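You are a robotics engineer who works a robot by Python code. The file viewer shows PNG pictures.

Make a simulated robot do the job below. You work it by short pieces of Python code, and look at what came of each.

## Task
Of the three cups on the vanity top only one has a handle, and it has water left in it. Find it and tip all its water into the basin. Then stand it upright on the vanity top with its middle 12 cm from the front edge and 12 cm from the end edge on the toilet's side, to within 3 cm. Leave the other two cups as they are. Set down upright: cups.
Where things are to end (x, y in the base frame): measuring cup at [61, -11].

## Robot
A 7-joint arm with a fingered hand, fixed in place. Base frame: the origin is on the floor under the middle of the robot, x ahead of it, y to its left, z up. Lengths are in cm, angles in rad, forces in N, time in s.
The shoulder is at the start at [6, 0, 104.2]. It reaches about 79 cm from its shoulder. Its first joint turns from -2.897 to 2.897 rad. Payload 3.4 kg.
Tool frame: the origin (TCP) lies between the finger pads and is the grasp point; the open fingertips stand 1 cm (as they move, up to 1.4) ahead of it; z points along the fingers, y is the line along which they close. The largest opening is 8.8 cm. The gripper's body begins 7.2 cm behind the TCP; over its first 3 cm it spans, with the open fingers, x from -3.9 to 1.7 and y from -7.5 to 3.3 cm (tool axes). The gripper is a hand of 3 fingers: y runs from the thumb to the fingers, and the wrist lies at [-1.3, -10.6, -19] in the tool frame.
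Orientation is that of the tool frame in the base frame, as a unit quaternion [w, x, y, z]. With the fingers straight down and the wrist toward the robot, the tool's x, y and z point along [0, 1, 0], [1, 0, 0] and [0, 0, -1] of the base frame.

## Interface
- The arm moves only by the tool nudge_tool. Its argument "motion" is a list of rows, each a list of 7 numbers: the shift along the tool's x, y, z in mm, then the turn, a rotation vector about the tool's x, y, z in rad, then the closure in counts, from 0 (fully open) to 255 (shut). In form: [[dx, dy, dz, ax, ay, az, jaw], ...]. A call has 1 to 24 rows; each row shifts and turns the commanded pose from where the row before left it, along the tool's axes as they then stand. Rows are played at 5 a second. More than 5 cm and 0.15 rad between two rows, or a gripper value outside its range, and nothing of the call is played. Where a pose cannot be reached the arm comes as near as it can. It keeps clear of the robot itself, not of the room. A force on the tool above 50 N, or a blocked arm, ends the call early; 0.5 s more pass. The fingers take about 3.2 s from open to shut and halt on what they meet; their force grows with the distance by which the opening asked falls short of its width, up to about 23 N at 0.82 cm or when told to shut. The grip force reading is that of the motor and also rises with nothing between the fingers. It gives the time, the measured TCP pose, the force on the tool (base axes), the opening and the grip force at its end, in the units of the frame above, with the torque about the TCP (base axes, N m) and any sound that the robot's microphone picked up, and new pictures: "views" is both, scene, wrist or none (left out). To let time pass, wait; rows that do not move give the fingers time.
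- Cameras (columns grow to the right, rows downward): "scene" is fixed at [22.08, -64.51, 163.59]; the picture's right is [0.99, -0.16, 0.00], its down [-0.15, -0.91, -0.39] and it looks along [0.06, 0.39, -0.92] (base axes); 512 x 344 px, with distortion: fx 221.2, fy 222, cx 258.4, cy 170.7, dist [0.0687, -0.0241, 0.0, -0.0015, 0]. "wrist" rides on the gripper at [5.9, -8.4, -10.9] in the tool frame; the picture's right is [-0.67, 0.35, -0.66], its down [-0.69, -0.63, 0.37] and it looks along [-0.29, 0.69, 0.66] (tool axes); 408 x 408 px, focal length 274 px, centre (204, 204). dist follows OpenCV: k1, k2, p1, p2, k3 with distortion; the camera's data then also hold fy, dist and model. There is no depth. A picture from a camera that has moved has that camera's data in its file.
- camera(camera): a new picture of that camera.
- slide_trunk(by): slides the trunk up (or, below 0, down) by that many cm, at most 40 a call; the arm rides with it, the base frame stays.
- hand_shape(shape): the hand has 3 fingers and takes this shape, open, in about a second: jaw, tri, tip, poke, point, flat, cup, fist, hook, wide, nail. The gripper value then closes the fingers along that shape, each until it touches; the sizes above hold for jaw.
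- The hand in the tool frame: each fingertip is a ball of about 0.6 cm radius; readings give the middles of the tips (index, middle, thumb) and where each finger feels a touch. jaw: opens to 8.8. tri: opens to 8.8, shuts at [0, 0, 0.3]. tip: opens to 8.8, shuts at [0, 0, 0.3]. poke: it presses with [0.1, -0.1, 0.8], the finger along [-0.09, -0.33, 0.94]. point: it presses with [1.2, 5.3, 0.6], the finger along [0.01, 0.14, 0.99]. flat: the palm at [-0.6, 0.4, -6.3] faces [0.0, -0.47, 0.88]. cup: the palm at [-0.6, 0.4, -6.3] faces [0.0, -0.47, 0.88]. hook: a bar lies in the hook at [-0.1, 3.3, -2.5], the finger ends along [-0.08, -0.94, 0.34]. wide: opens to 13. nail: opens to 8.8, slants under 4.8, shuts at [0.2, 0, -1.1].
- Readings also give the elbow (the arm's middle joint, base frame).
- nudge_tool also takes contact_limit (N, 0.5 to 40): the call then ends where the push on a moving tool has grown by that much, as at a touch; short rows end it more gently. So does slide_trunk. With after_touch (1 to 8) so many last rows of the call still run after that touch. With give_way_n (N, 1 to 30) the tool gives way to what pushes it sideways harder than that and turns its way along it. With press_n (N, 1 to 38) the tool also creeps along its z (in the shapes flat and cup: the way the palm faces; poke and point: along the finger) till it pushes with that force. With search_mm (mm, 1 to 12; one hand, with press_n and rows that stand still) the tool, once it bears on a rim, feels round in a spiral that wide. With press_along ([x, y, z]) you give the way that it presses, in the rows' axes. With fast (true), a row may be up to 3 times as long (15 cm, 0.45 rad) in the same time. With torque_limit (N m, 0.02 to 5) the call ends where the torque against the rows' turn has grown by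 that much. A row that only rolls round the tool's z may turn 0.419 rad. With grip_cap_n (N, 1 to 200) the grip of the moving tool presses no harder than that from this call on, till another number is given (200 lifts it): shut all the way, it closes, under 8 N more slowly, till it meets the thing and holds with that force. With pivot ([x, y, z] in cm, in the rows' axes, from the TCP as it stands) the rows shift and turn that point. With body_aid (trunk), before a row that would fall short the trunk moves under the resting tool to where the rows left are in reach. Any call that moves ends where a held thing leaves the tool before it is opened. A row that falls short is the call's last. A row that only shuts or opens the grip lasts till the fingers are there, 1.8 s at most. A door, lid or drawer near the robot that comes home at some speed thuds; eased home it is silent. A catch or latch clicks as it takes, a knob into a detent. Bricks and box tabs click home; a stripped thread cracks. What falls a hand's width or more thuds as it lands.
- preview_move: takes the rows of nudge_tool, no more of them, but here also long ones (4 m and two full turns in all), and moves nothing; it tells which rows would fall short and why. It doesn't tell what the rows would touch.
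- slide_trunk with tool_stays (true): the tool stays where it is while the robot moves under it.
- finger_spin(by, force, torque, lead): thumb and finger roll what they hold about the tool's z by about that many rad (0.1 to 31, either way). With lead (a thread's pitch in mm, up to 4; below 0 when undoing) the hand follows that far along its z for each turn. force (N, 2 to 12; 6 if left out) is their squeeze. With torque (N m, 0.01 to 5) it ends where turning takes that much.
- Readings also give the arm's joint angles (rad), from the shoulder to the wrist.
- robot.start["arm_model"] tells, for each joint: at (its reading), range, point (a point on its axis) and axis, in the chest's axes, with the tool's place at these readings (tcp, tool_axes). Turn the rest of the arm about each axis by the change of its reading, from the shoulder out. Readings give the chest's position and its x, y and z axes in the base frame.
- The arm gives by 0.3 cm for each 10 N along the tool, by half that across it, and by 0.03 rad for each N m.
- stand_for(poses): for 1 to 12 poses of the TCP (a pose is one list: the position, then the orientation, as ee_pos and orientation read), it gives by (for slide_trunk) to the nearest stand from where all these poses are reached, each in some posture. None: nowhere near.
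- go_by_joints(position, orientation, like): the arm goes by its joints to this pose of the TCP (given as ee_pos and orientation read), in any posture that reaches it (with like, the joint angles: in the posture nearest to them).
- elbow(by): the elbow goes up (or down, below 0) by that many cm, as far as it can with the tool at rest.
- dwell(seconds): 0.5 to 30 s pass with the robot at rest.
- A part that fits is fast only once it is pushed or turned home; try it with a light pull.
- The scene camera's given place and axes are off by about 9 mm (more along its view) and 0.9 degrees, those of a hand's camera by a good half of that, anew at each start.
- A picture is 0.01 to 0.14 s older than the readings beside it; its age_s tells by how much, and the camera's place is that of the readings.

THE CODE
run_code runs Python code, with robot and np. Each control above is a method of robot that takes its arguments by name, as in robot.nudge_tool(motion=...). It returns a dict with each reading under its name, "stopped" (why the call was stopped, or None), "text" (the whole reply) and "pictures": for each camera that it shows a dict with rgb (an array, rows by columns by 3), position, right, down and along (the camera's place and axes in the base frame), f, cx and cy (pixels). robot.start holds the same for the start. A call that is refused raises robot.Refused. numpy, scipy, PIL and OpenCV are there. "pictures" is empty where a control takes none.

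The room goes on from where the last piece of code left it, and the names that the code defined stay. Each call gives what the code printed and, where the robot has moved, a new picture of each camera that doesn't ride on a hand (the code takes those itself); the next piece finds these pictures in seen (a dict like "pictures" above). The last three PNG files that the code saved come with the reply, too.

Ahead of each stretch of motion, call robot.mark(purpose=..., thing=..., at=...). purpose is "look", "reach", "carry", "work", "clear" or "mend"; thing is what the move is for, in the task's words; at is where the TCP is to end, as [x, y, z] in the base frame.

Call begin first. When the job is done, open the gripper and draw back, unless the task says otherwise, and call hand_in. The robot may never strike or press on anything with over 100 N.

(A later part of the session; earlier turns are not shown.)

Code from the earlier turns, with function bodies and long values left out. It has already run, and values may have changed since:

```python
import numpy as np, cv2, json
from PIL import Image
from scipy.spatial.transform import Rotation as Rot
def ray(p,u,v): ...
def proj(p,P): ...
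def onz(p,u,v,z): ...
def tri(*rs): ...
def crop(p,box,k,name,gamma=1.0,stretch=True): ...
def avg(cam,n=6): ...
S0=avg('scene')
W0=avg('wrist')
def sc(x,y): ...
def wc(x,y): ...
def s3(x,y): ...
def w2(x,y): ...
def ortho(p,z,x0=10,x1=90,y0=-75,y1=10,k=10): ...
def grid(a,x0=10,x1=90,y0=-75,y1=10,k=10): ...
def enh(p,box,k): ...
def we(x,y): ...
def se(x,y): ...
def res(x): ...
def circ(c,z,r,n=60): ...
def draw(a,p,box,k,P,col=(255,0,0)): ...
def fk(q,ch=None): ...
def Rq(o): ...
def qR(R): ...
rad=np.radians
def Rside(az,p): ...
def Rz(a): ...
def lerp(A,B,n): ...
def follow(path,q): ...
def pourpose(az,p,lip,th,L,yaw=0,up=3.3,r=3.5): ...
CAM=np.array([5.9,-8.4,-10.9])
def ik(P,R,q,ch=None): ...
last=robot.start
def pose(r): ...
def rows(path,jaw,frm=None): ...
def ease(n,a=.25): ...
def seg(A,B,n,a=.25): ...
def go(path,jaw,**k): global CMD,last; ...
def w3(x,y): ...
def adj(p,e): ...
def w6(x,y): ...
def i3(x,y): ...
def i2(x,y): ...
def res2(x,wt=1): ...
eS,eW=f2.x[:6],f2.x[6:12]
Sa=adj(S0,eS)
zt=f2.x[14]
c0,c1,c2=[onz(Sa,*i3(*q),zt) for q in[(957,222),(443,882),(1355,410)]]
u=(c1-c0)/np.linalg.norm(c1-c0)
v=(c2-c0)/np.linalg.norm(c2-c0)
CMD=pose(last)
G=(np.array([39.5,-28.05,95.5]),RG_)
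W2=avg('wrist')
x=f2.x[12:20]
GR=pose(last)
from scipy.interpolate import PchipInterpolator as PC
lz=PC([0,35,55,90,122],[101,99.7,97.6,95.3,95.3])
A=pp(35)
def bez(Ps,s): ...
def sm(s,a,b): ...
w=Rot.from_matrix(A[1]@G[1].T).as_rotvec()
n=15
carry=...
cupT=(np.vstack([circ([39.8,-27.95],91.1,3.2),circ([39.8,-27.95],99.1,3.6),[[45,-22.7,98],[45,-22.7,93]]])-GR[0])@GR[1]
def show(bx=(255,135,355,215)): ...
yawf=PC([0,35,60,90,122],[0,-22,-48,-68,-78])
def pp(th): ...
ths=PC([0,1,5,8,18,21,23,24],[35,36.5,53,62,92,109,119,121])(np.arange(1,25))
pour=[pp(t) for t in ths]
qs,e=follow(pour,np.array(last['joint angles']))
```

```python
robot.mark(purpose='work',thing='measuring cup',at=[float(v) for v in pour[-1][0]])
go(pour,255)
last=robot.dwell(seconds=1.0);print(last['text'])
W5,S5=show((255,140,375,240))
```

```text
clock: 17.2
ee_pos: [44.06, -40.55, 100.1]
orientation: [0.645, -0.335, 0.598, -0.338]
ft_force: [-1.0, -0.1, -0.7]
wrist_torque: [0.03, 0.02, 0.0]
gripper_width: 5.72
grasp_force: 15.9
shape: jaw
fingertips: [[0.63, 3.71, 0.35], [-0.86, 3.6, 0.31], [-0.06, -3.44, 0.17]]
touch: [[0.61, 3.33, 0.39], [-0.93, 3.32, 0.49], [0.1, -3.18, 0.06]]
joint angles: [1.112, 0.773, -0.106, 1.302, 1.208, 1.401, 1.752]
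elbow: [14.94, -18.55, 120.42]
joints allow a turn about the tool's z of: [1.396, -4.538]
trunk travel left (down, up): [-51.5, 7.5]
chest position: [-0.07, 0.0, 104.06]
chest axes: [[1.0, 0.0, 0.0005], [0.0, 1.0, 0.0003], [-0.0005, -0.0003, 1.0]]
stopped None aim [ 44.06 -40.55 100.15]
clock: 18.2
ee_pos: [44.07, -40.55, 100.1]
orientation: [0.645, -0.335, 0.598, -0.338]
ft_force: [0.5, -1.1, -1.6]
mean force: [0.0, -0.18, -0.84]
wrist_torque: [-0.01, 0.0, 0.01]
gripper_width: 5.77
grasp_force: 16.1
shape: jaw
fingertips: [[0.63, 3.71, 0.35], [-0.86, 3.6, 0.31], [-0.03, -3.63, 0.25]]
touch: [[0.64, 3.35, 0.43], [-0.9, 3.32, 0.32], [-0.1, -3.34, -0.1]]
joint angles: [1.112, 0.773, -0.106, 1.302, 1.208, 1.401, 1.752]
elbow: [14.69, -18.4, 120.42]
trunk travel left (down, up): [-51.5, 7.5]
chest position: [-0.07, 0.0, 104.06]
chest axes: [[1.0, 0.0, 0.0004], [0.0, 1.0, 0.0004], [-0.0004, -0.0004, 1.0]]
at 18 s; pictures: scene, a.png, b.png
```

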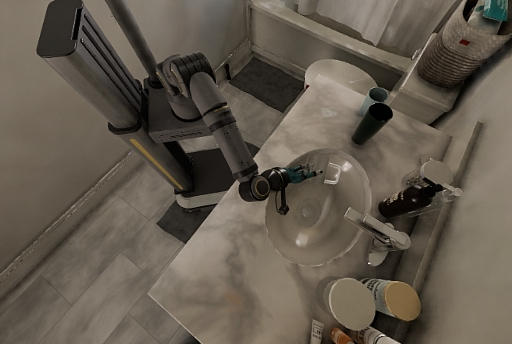

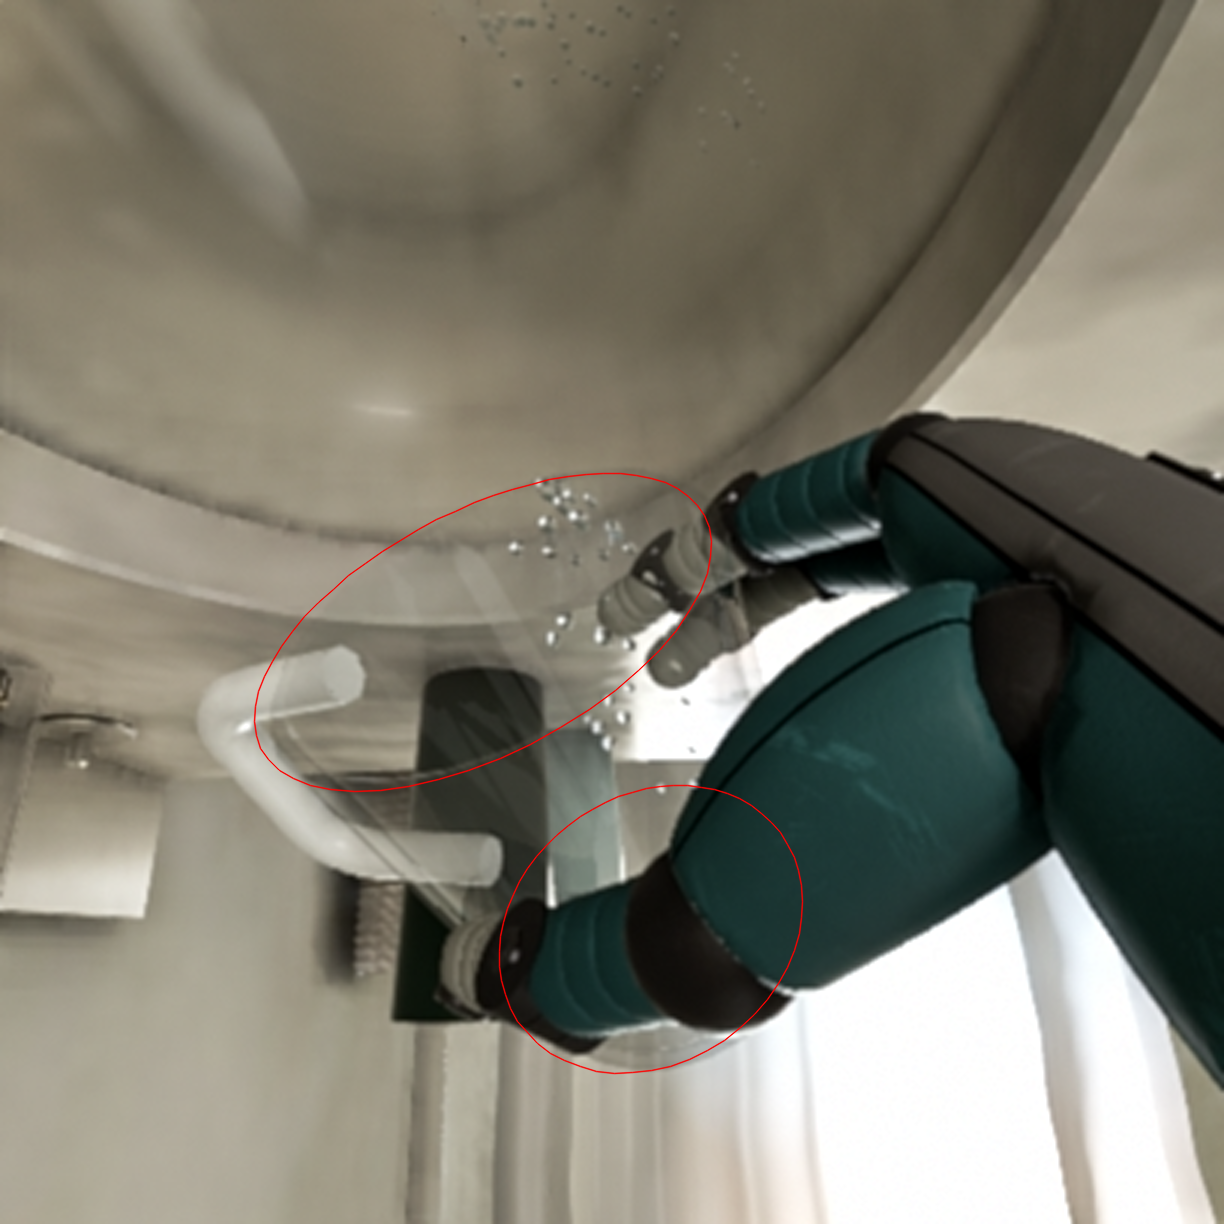

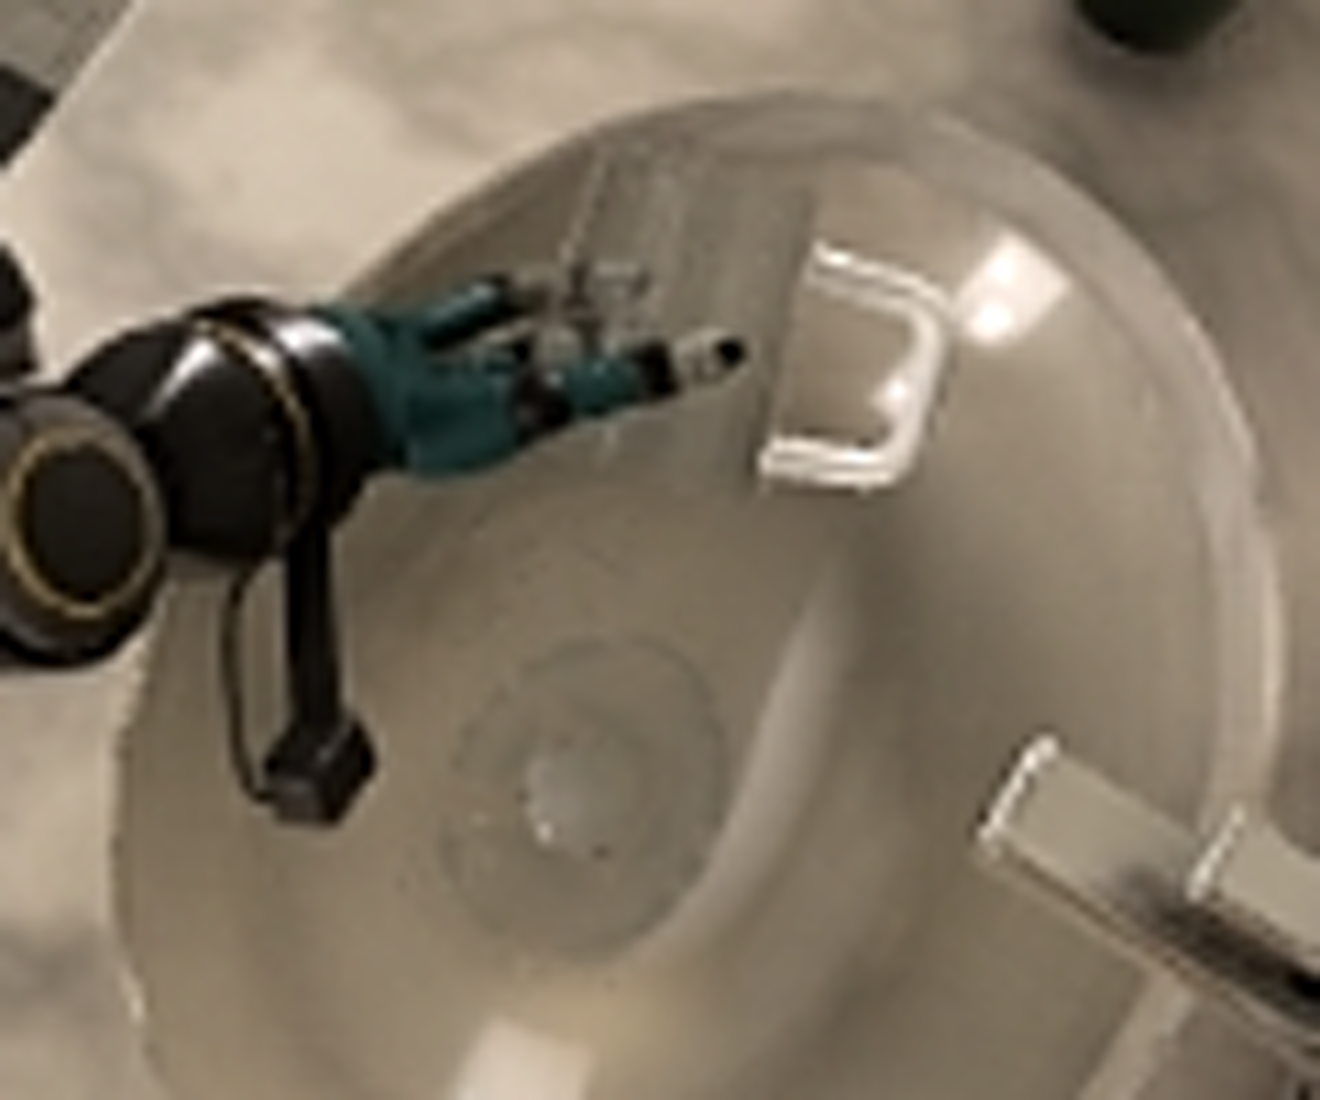

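```python
blue=tri(ray(Sa,*i3(1135,283)),ray(adj(W0,eW),*i2(360,8)),ray(adj(W2,eW),*i3(38,425)))[0];green=np.array([67.2,-27.2,105.3]);print('blue',blue)
AZ=55
Rp=Rside(AZ,25);d=np.array([np.cos(rad(AZ)),np.sin(rad(AZ)),0])
PL=(np.array([60.9,-11.2,95.5])-.3*d,Rp)
UP=(PL[0]+[0,0,1.2],Rp)
E=pour[-1];n=24
w=Rot.from_matrix(Rp@E[1].T).as_rotvec();print(np.linalg.norm(w))
sr=np.r_[ease(22,.12),1,1]
sp=PC([0,4,8,13,19,22,24],[0,.02,.14,.46,.86,.975,1])(np.arange(1,25))
back=[(bez([E[0],[45,-27,101.5],UP[0]+[-3,-3,6.5],UP[0]+[0,0,3],UP[0]],s),Rot.from_rotvec(w*r).as_matrix()@E[1]) for s,r in zip(sp,sr)]
qs,e=follow(back,np.array(last['joint angles']))
handT=np.array([[a,b,c] for a in(-2.4,2) for b,c in[(6.2,.9),(6.2,-3),(4,-8),(-5.7,.9),(-5.7,-6)]])
for (P,R),q in zip(back,qs):
    c=np.vstack([cupT,handT])@R.T+P
    print(P,q,'tilt',round(np.degrees(np.arccos(min(1,(R@G[1].T)[2,2])))),'low',round(c[:,2].min(),1),'spout',round(np.linalg.norm(c-[51.5,-52.8,97.5],axis=1).min(),1),'gr',round(np.linalg.norm((c-green)[:,:2],axis=1).min()-3.8,1),'bl',round(np.linalg.norm((c-blue)[:,:2],axis=1).min()-3.4,1),'wz',round(fk(q)[2][5][2]))
rw=np.array(rows(back,255));print(np.linalg.norm(rw[:,3:6],axis=1).max(),np.linalg.norm(rw[:,:3],axis=1))
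print(robot.preview_move(motion=rw.tolist())['text'])
```

```text
blue [ 72.95 -17.31 100.14]
2.449055357673819
[ 44.07 -40.46 100.16] [ 1.11  0.77 -0.11  1.31  1.2   1.4   1.73] tilt 120 low 93.7 spout 7.6 gr 16.9 bl 28.1 wz 109
[ 44.08 -40.24 100.19] [ 1.11  0.76 -0.1   1.32  1.2   1.38  1.65] tilt 117 low 93.5 spout 7.9 gr 16.6 bl 27.9 wz 109
[ 44.12 -39.89 100.22] [ 1.12  0.75 -0.09  1.34  1.2   1.36  1.52] tilt 113 low 93.4 spout 8.6 gr 16.1 bl 27.5 wz 108
[ 44.16 -39.46 100.26] [ 1.12  0.74 -0.08  1.37  1.21  1.34  1.38] tilt 107 low 93.4 spout 9.5 gr 15.4 bl 26.8 wz 108
[ 44.28 -38.6  100.35] [ 1.12  0.72 -0.07  1.41  1.21  1.31  1.24] tilt 101 low 93.5 spout 10.9 gr 14.6 bl 25.8 wz 108
[ 44.57 -37.1  100.5 ] [ 1.11  0.67 -0.06  1.49  1.22  1.27  1.09] tilt 96 low 93.8 spout 12.4 gr 13.3 bl 24.2 wz 108
[ 45.06 -35.21 100.69] [ 1.1   0.62 -0.03  1.57  1.24  1.22  0.94] tilt 89 low 93.9 spout 14.2 gr 12.0 bl 22.4 wz 108
[ 45.75 -33.16 100.89] [ 1.09  0.58 -0.01  1.65  1.27  1.17  0.79] tilt 83 low 94.0 spout 16.1 gr 10.7 bl 20.4 wz 108
[ 46.74 -30.75 101.11] [1.07 0.53 0.02 1.72 1.3  1.12 0.65] tilt 77 low 94.1 spout 18.2 gr 9.5 bl 18.2 wz 108
[ 48.19 -27.83 101.33] [1.03 0.48 0.06 1.8  1.35 1.04 0.5 ] tilt 71 low 94.4 spout 19.5 gr 8.1 bl 15.7 wz 108
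[ 49.97 -24.79 101.48] [0.99 0.44 0.1  1.86 1.41 0.97 0.36] tilt 64 low 94.7 spout 21.1 gr 6.6 bl 13.3 wz 108
[ 51.87 -21.95 101.52] [0.95 0.42 0.14 1.9  1.48 0.89 0.21] tilt 58 low 95.0 spout 23.0 gr 6.5 bl 11.4 wz 108
[ 53.64 -19.54 101.42] [0.91 0.41 0.18 1.91 1.54 0.83 0.06] tilt 51 low 95.3 spout 24.9 gr 6.0 bl 9.3 wz 108
[ 55.3  -17.45 101.19] [ 0.88  0.43  0.21  1.91  1.61  0.77 -0.09] tilt 45 low 95.4 spout 26.8 gr 5.5 bl 8.1 wz 108
[ 56.86 -15.6  100.8 ] [ 0.84  0.45  0.24  1.9   1.67  0.73 -0.25] tilt 38 low 95.3 spout 28.7 gr 5.5 bl 7.7 wz 107
[ 58.19 -14.11 100.27] [ 0.81  0.47  0.26  1.88  1.72  0.69 -0.42] tilt 31 low 95.0 spout 30.4 gr 5.2 bl 6.0 wz 107
[ 59.21 -13.01  99.64] [ 0.78  0.5   0.27  1.86  1.77  0.67 -0.58] tilt 25 low 94.4 spout 31.7 gr 5.3 bl 4.8 wz 106
[ 59.9  -12.29  98.98] [ 0.76  0.53  0.27  1.84  1.81  0.66 -0.74] tilt 18 low 93.9 spout 32.2 gr 5.7 bl 4.1 wz 106
[ 60.31 -11.86  98.38] [ 0.74  0.55  0.27  1.82  1.84  0.67 -0.89] tilt 11 low 93.5 spout 32.6 gr 6.1 bl 3.8 wz 105
[ 60.55 -11.62  97.83] [ 0.73  0.57  0.26  1.81  1.86  0.68 -1.02] tilt 5 low 93.2 spout 32.9 gr 6.0 bl 3.8 wz 105
[ 60.67 -11.5   97.33] [ 0.72  0.59  0.25  1.8   1.87  0.68 -1.11] tilt 1 low 92.9 spout 33.1 gr 6.0 bl 3.8 wz 104
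[ 60.72 -11.46  97.  ] [ 0.72  0.59  0.25  1.8   1.88  0.69 -1.14] tilt 0 low 92.6 spout 33.2 gr 6.0 bl 3.8 wz 104
[ 60.73 -11.45  96.8 ] [ 0.72  0.6   0.25  1.8   1.88  0.69 -1.15] tilt 0 low 92.4 spout 33.2 gr 6.0 bl 3.8 wz 104
[ 60.73 -11.45  96.7 ] [ 0.72  0.6   0.25  1.8   1.89  0.69 -1.15] tilt 0 low 92.3 spout 33.2 gr 6.0 bl 3.8 wz 104
0.12618083810029065 [ 0.83  2.29  3.46  4.34  8.74 15.34 19.66 21.66 26.24 32.63 35.27 34.17
 29.95 26.73 24.54 20.71 16.22 11.96  8.44  6.5   5.23  3.38  2.    1.02]
every row is in reach
fingertips at the last pose, as now bent (base frame): [[64.2, -13.2, 97.3], [63.7, -13.6, 95.9], [58.0, -9.3, 96.7]]
at 18 s; pictures: scene
```

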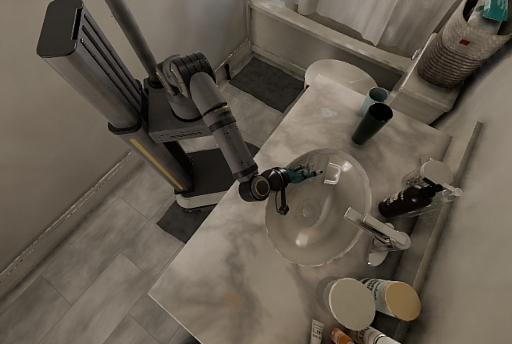

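```python
robot.mark(purpose='carry',thing='measuring cup',at=[float(v) for v in PL[0]])
go(back,255)
W6,S6=show((280,60,400,160))
```

```text
clock: 23.5
ee_pos: [60.92, -11.3, 96.96]
orientation: [-0.25, 0.748, 0.386, 0.479]
ft_force: [-0.6, 0.5, -1.5]
wrist_torque: [-0.01, -0.01, -0.03]
gripper_width: 5.68
grasp_force: 15.7
shape: jaw
fingertips: [[0.42, 3.66, 0.29], [-0.86, 3.6, 0.31], [-0.03, -3.65, 0.19]]
touch: [[0.64, 3.44, 0.36], [-0.93, 3.19, 0.33], [0.04, -3.24, -0.13]]
joint angles: [0.737, 0.611, 0.278, 1.796, 1.89, 0.679, -1.157]
elbow: [19.62, -11.06, 123.66]
joints allow a turn about the tool's z of: [0.349, -1.92]
trunk travel left (down, up): [-51.5, 7.5]
chest position: [-0.08, 0.03, 104.32]
chest axes: [[1.0, 0.0, 0.0001], [0.0, 1.0, -0.0001], [-0.0001, 0.0001, 1.0]]
stopped None aim [ 60.73 -11.45  96.7 ]
at 23 s; pictures: scene, a.png, b.png
```

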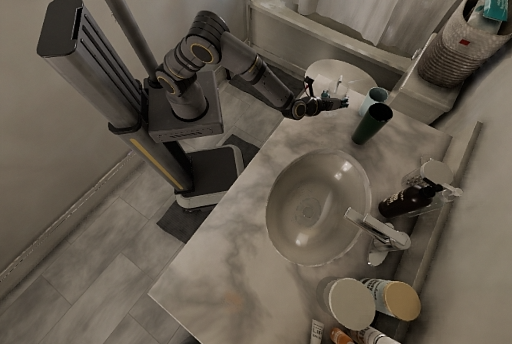

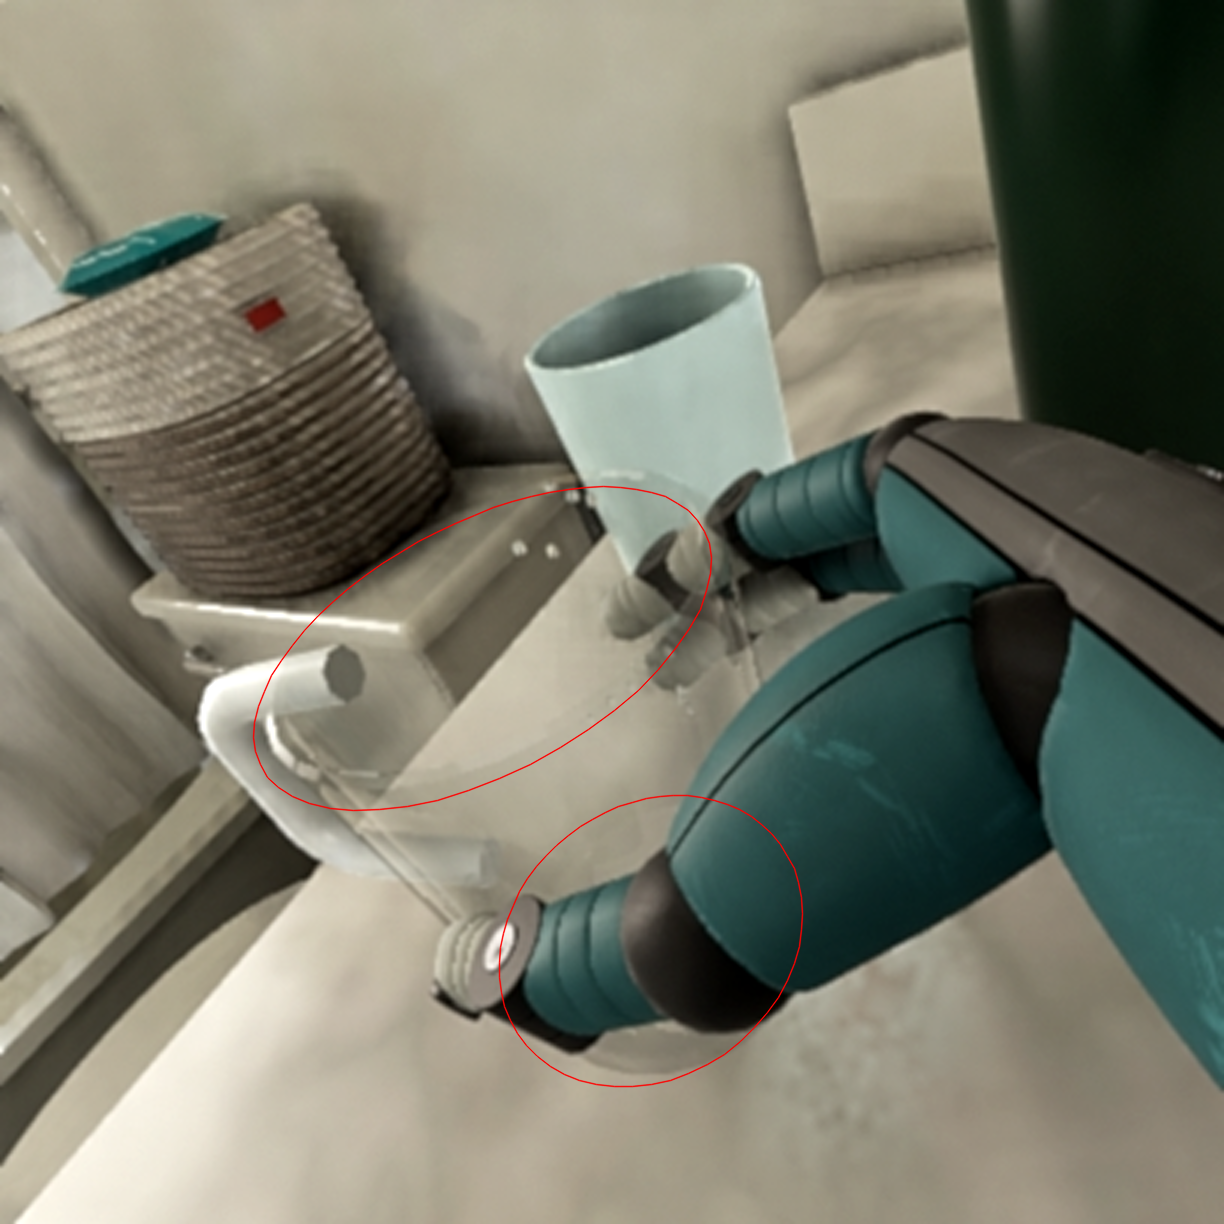

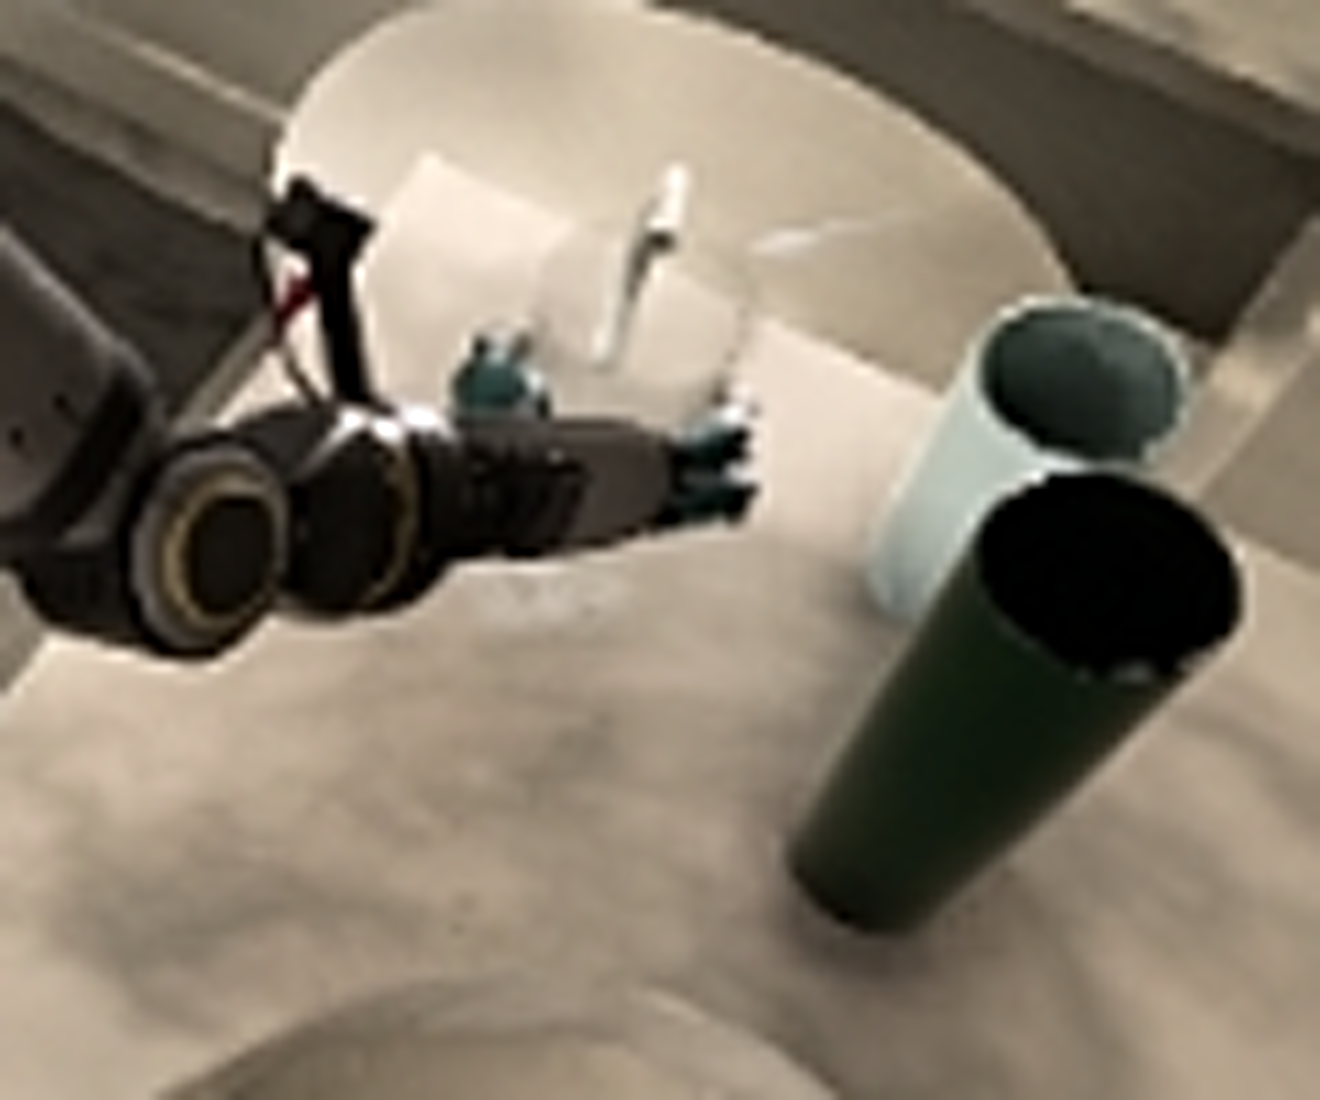

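```python
robot.mark(purpose='carry',thing='measuring cup',at=[60.9,-11.3,95.5])
dn=[(UP[0]-[0,0,h],Rp) for h in(.35,.75,1.05,1.25,1.4,1.55,1.7,1.85)]
go(dn,255,contact_limit=3)
W7,S7=show((280,60,400,160))
```

```text
clock: 25.7
ee_pos: [60.91, -11.38, 95.26]
orientation: [-0.25, 0.747, 0.387, 0.48]
ft_force: [0.0, 0.2, 1.4]
wrist_torque: [-0.02, -0.01, 0.0]
gripper_width: 5.73
grasp_force: 16.0
shape: jaw
fingertips: [[0.71, 3.74, 0.37], [-0.86, 3.6, 0.31], [-0.03, -3.65, 0.19]]
touch: [[0.58, 3.37, 0.39], [-0.88, 3.19, 0.3], [-0.02, -3.31, -0.1]]
joint angles: [0.733, 0.648, 0.272, 1.796, 1.923, 0.693, -1.211]
elbow: [19.96, -11.57, 122.94]
joints allow a turn about the tool's z of: [0.349, -1.92]
trunk travel left (down, up): [-51.6, 7.4]
chest position: [-0.09, 0.03, 104.31]
chest axes: [[1.0, 0.0, 0.0002], [0.0, 1.0, -0.0001], [-0.0002, 0.0001, 1.0]]
stopped in row 8: the force on the tool changed by as much as was asked; the commanded pose now lies on the row's line, as far along as the tool got
stopped stopped in row 8: the force on the tool changed by as much as was asked; the commanded pose now lies on the row's line, as far along as the tool got aim [ 60.73 -11.45  94.85]
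at 26 s; pictures: scene, a.png, b.png
```

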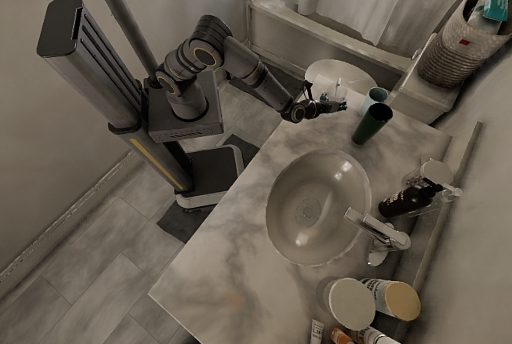

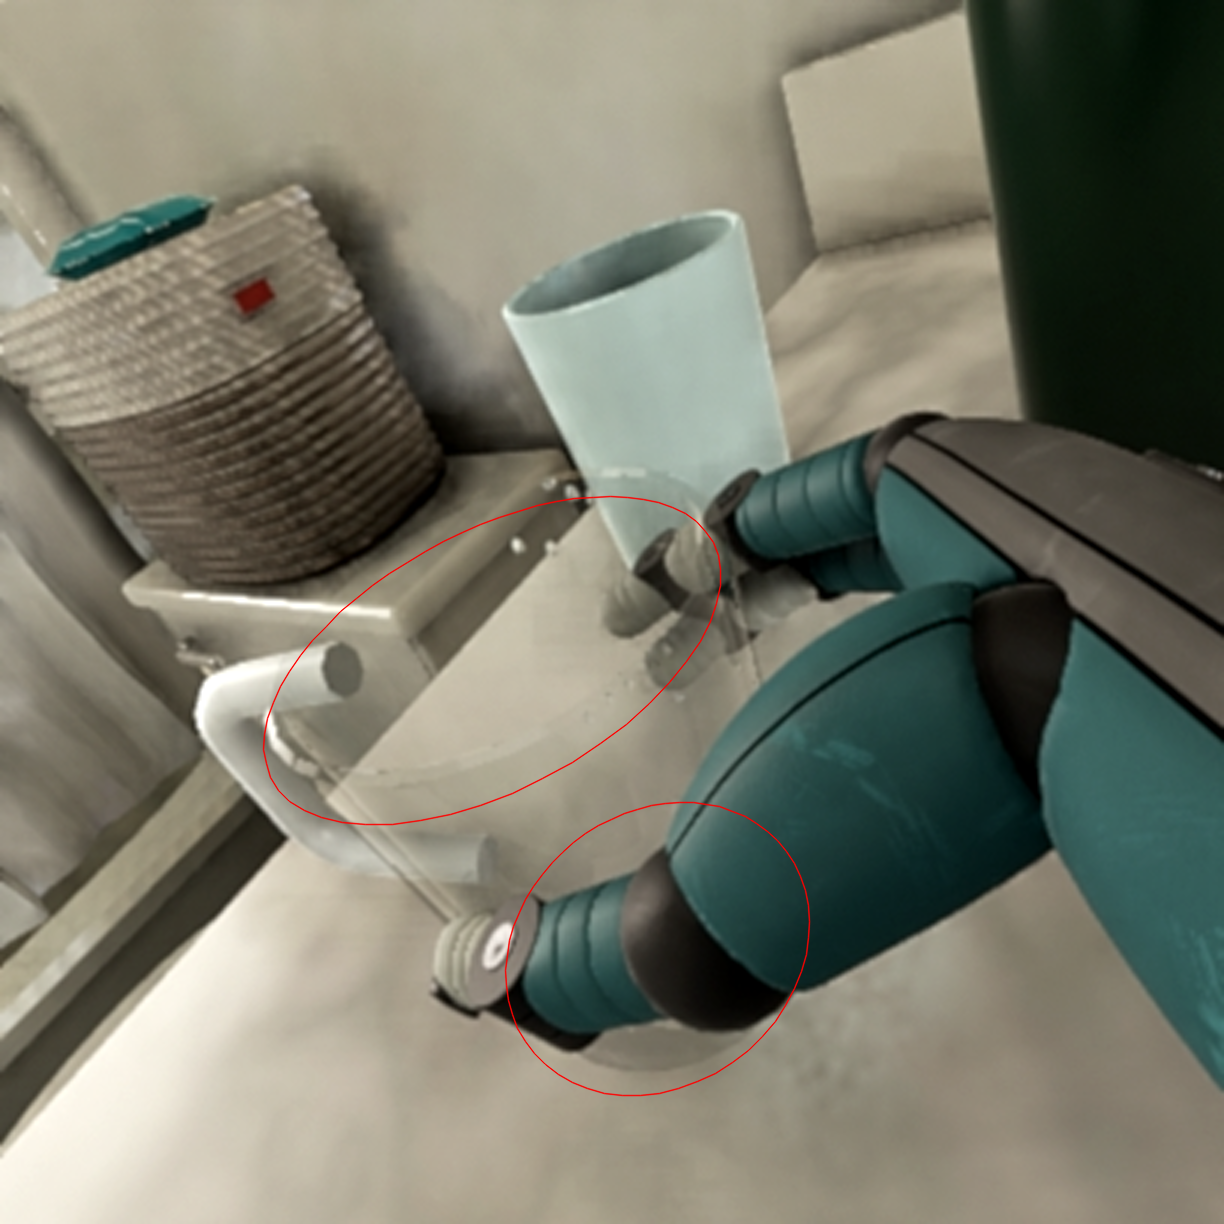

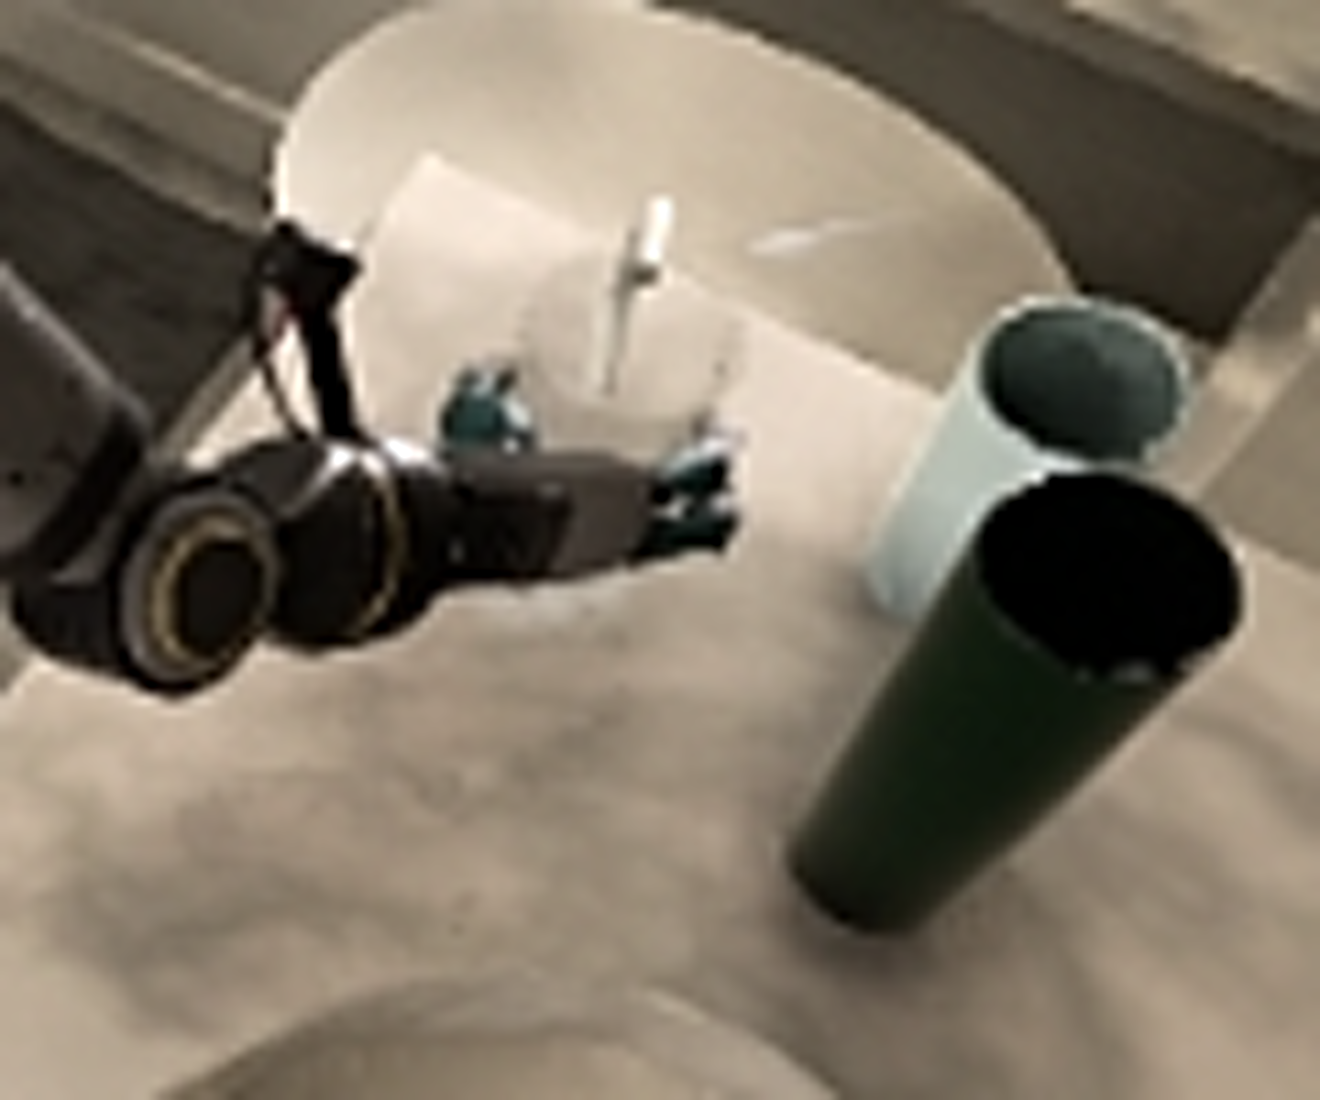

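```python
H=CMD;zt_=H[1][:,2];END=H[0]-14*zt_+np.array([-2,0,7])
robot.mark(purpose='clear',thing='measuring cup',at=[float(v) for v in END])
out=[(bez([H[0],H[0]-7*zt_,H[0]-12*zt_,END],s),H[1]) for s in ease(11,.35)]
print(robot.preview_move(motion=rows(out,0))['text'])
go([H],0)
if last['gripper_width']>8.5 and not last.get('touch'):
    go(out,0)
W8=avg('wrist',4);S8=avg('scene',4)
box=(0,0,408,408);a=crop(W8,box,3,None);bx=(280,60,400,160);b=crop(S8,bx,11,None)
for z,r in[(91,3.15),(99,3.55)]:
    draw(a,adj(W8,eW),box,3,circ([61,-11],z,r));draw(b,adj(S8,eS),bx,11,circ([61,-11],z,r))
Image.fromarray(a).save('a.png');Image.fromarray(b).save('b.png')
df=np.clip(np.abs(S8['rgb'].astype(int)-S0['rgb'].astype(int))*6,0,255).astype(np.uint8)
Image.fromarray(df).resize((1536,1032),Image.LANCZOS).save('c.png')
```

```text
every row is in reach
fingertips at the last pose, as now bent (base frame): [[54.8, -23.5, 108.6], [54.4, -24.0, 107.3], [48.7, -19.6, 108.1]]
clock: 27.4
ee_pos: [60.85, -11.3, 95.39]
orientation: [-0.248, 0.748, 0.388, 0.478]
ft_force: [-0.2, -0.4, -0.6]
mean force: [0.05, -0.25, 0.38]
wrist_torque: [-0.01, 0.01, 0.01]
gripper_width: 8.11
grasp_force: 0.1
shape: jaw
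fingertips: [[0.51, 4.59, 0.26], [-0.87, 4.98, 0.35], [-0.02, -5.01, 0.07]]
joint angles: [0.73, 0.646, 0.272, 1.796, 1.925, 0.686, -1.218]
elbow: [20.32, -11.34, 122.96]
joints allow a turn about the tool's z of: [0.349, -1.92]
trunk travel left (down, up): [-51.6, 7.4]
chest position: [-0.09, 0.03, 104.32]
chest axes: [[1.0, 0.0, 0.0002], [0.0, 1.0, -0.0001], [-0.0002, 0.0001, 1.0]]
stopped None aim [ 60.91 -11.38  95.26]
at 32 s; pictures: scene, a.png, b.png, c.png
```

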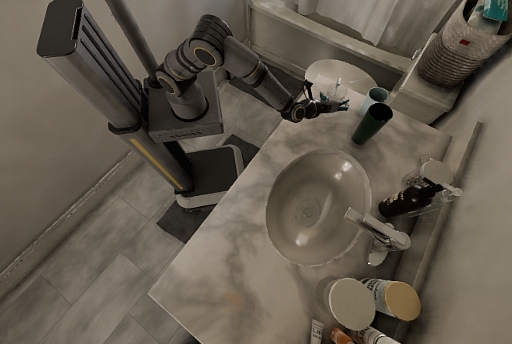

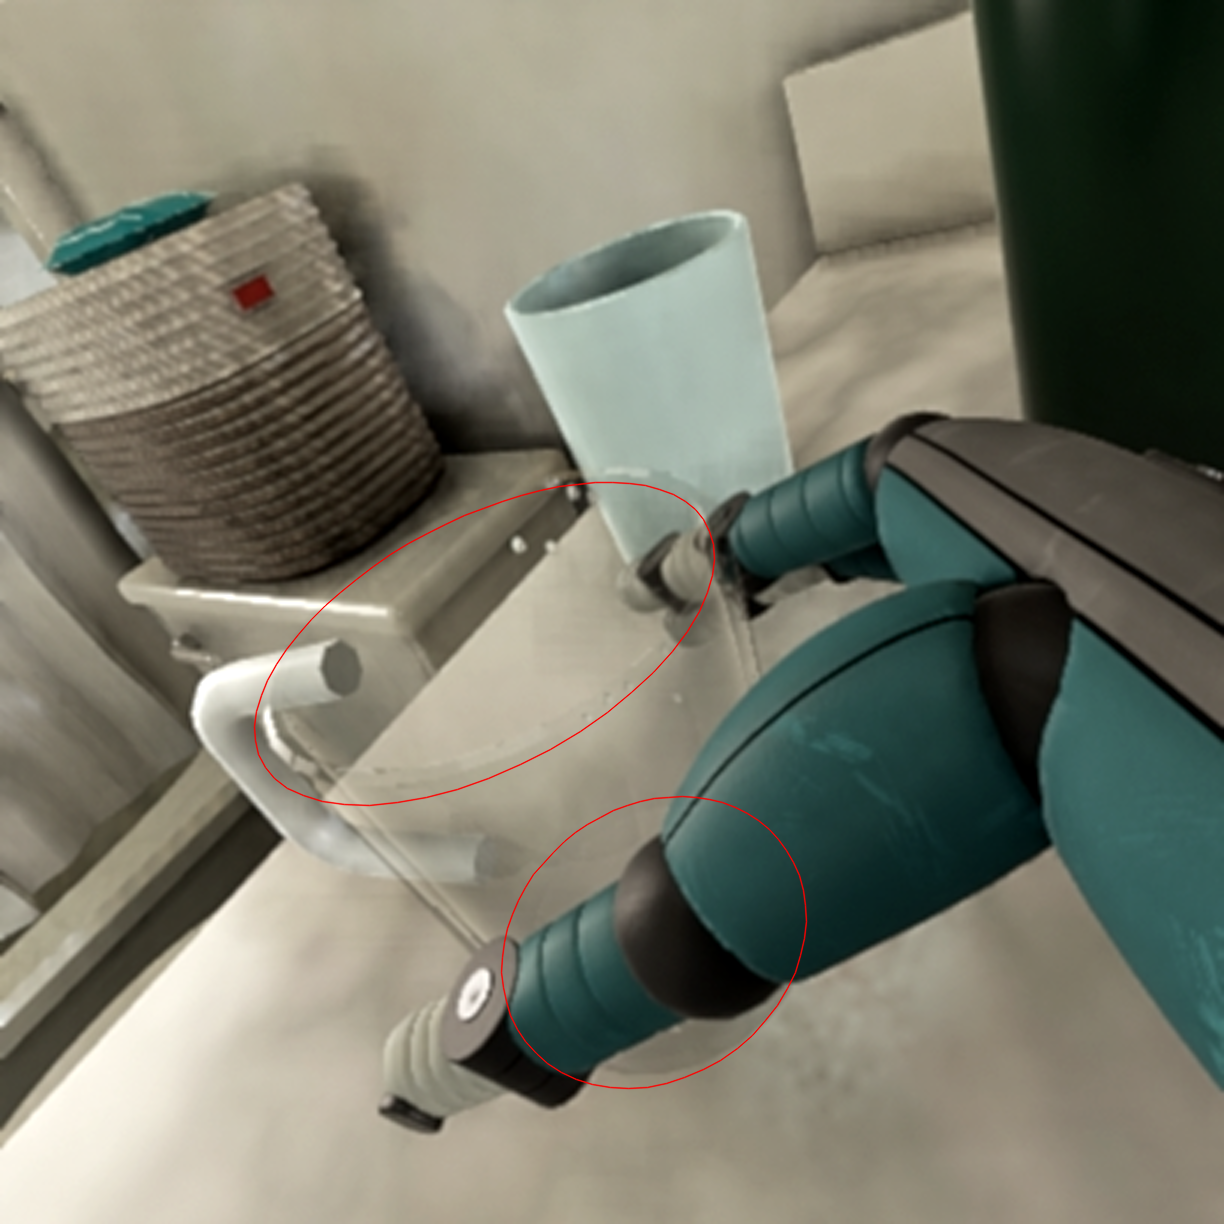

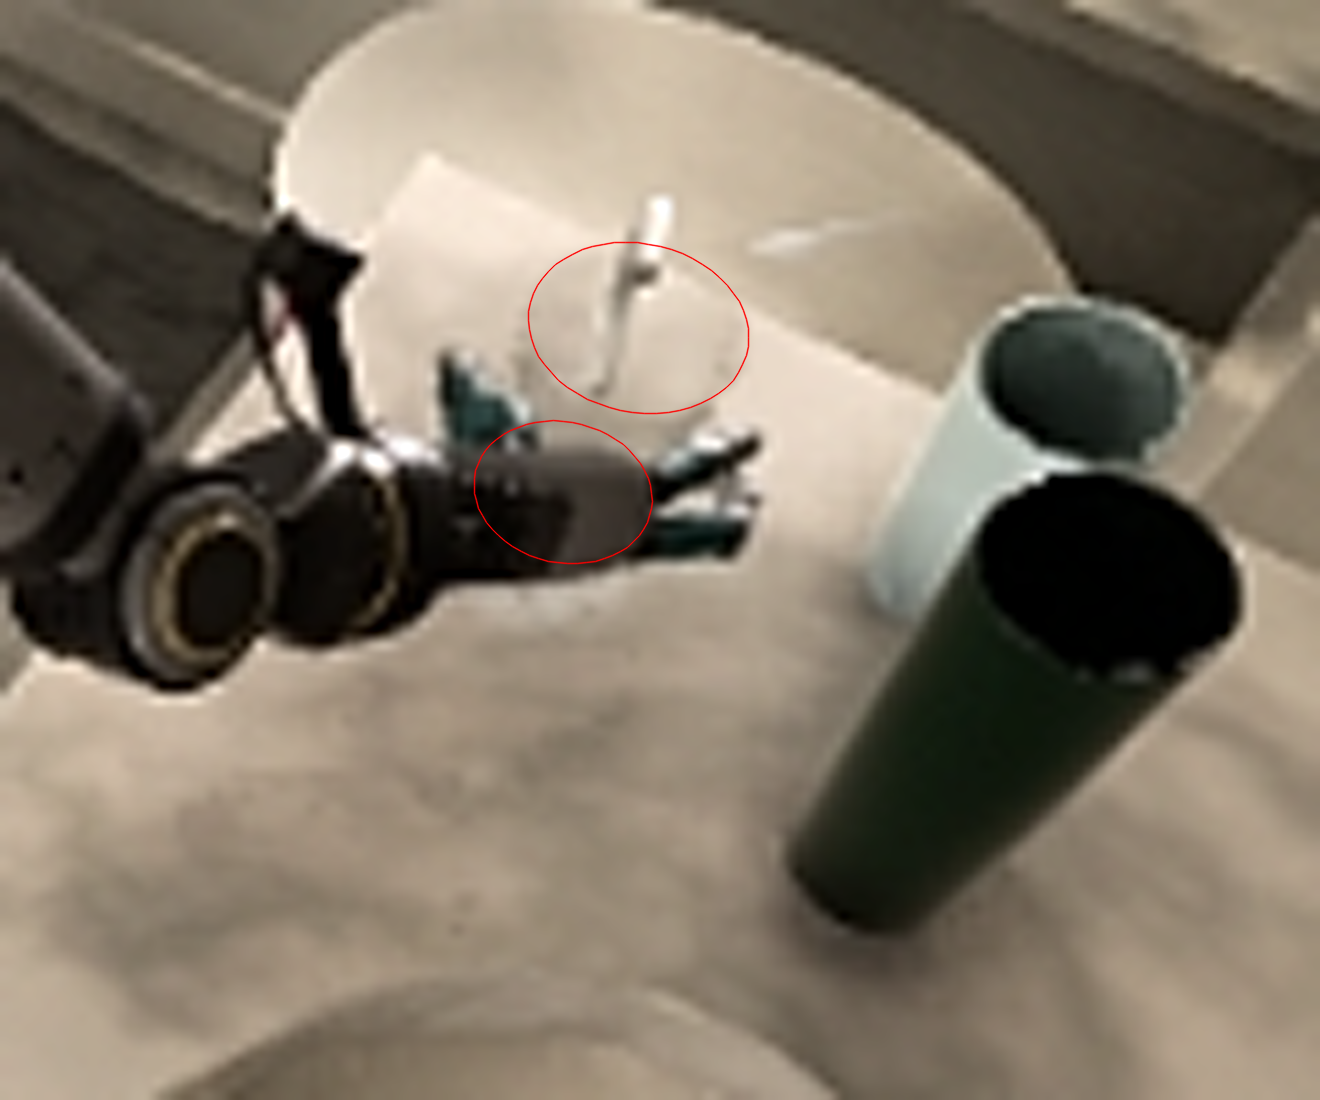

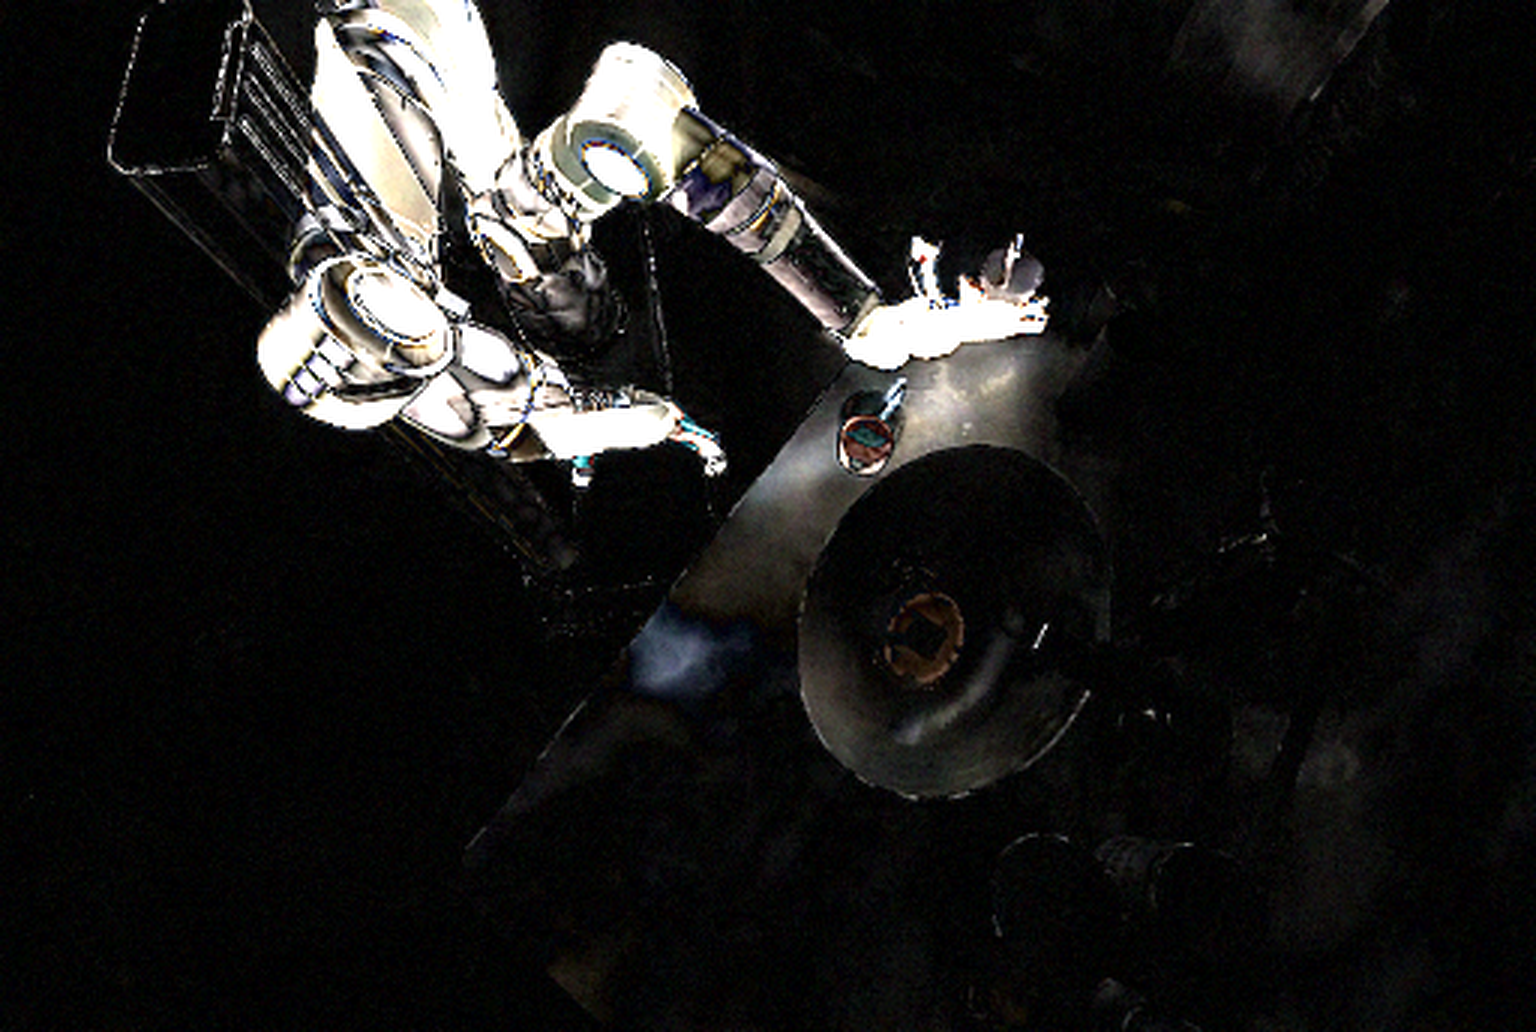

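```python
robot.mark(purpose='clear',thing='measuring cup',at=[float(v) for v in END])
go(out,0)
W9=avg('wrist',1);S9=avg('scene',1)
box=(0,0,408,408);a=crop(W9,box,3,None);bx=(280,60,400,160);b=crop(S9,bx,11,None)
for z,r in[(91,3.15),(99,3.55)]:
    draw(a,adj(W9,eW),box,3,circ([61,-11],z,r));draw(b,adj(S9,eS),bx,11,circ([61,-11],z,r))
Image.fromarray(a).save('a.png');Image.fromarray(b).save('b.png')
c=np.array([61.05,-11.1,zt])-c0;print('from end edge',c@u,'from front edge',c@v)
```

```text
clock: 35.3
ee_pos: [51.6, -21.77, 108.27]
orientation: [-0.248, 0.748, 0.388, 0.478]
ft_force: [0.4, -0.1, -0.6]
wrist_torque: [-0.01, -0.02, 0.0]
gripper_width: 8.11
grasp_force: 0.1
shape: jaw
fingertips: [[0.47, 4.8, 0.31], [-0.87, 4.98, 0.35], [-0.02, -5.01, 0.07]]
joint angles: [0.935, 0.333, 0.105, 1.765, 1.449, 0.984, -0.686]
elbow: [13.04, -8.93, 127.72]
joints allow a turn about the tool's z of: [1.92, -1.92]
trunk travel left (down, up): [-51.6, 7.4]
chest position: [-0.11, 0.02, 104.32]
chest axes: [[1.0, 0.0, 0.0004], [0.0, 1.0, 0.0], [-0.0004, 0.0, 1.0]]
stopped None aim [ 51.58 -21.8  108.06]
from end edge 11.142471315166025 from front edge 11.774369574061742
at 37 s; pictures: scene, a.png, b.png
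```

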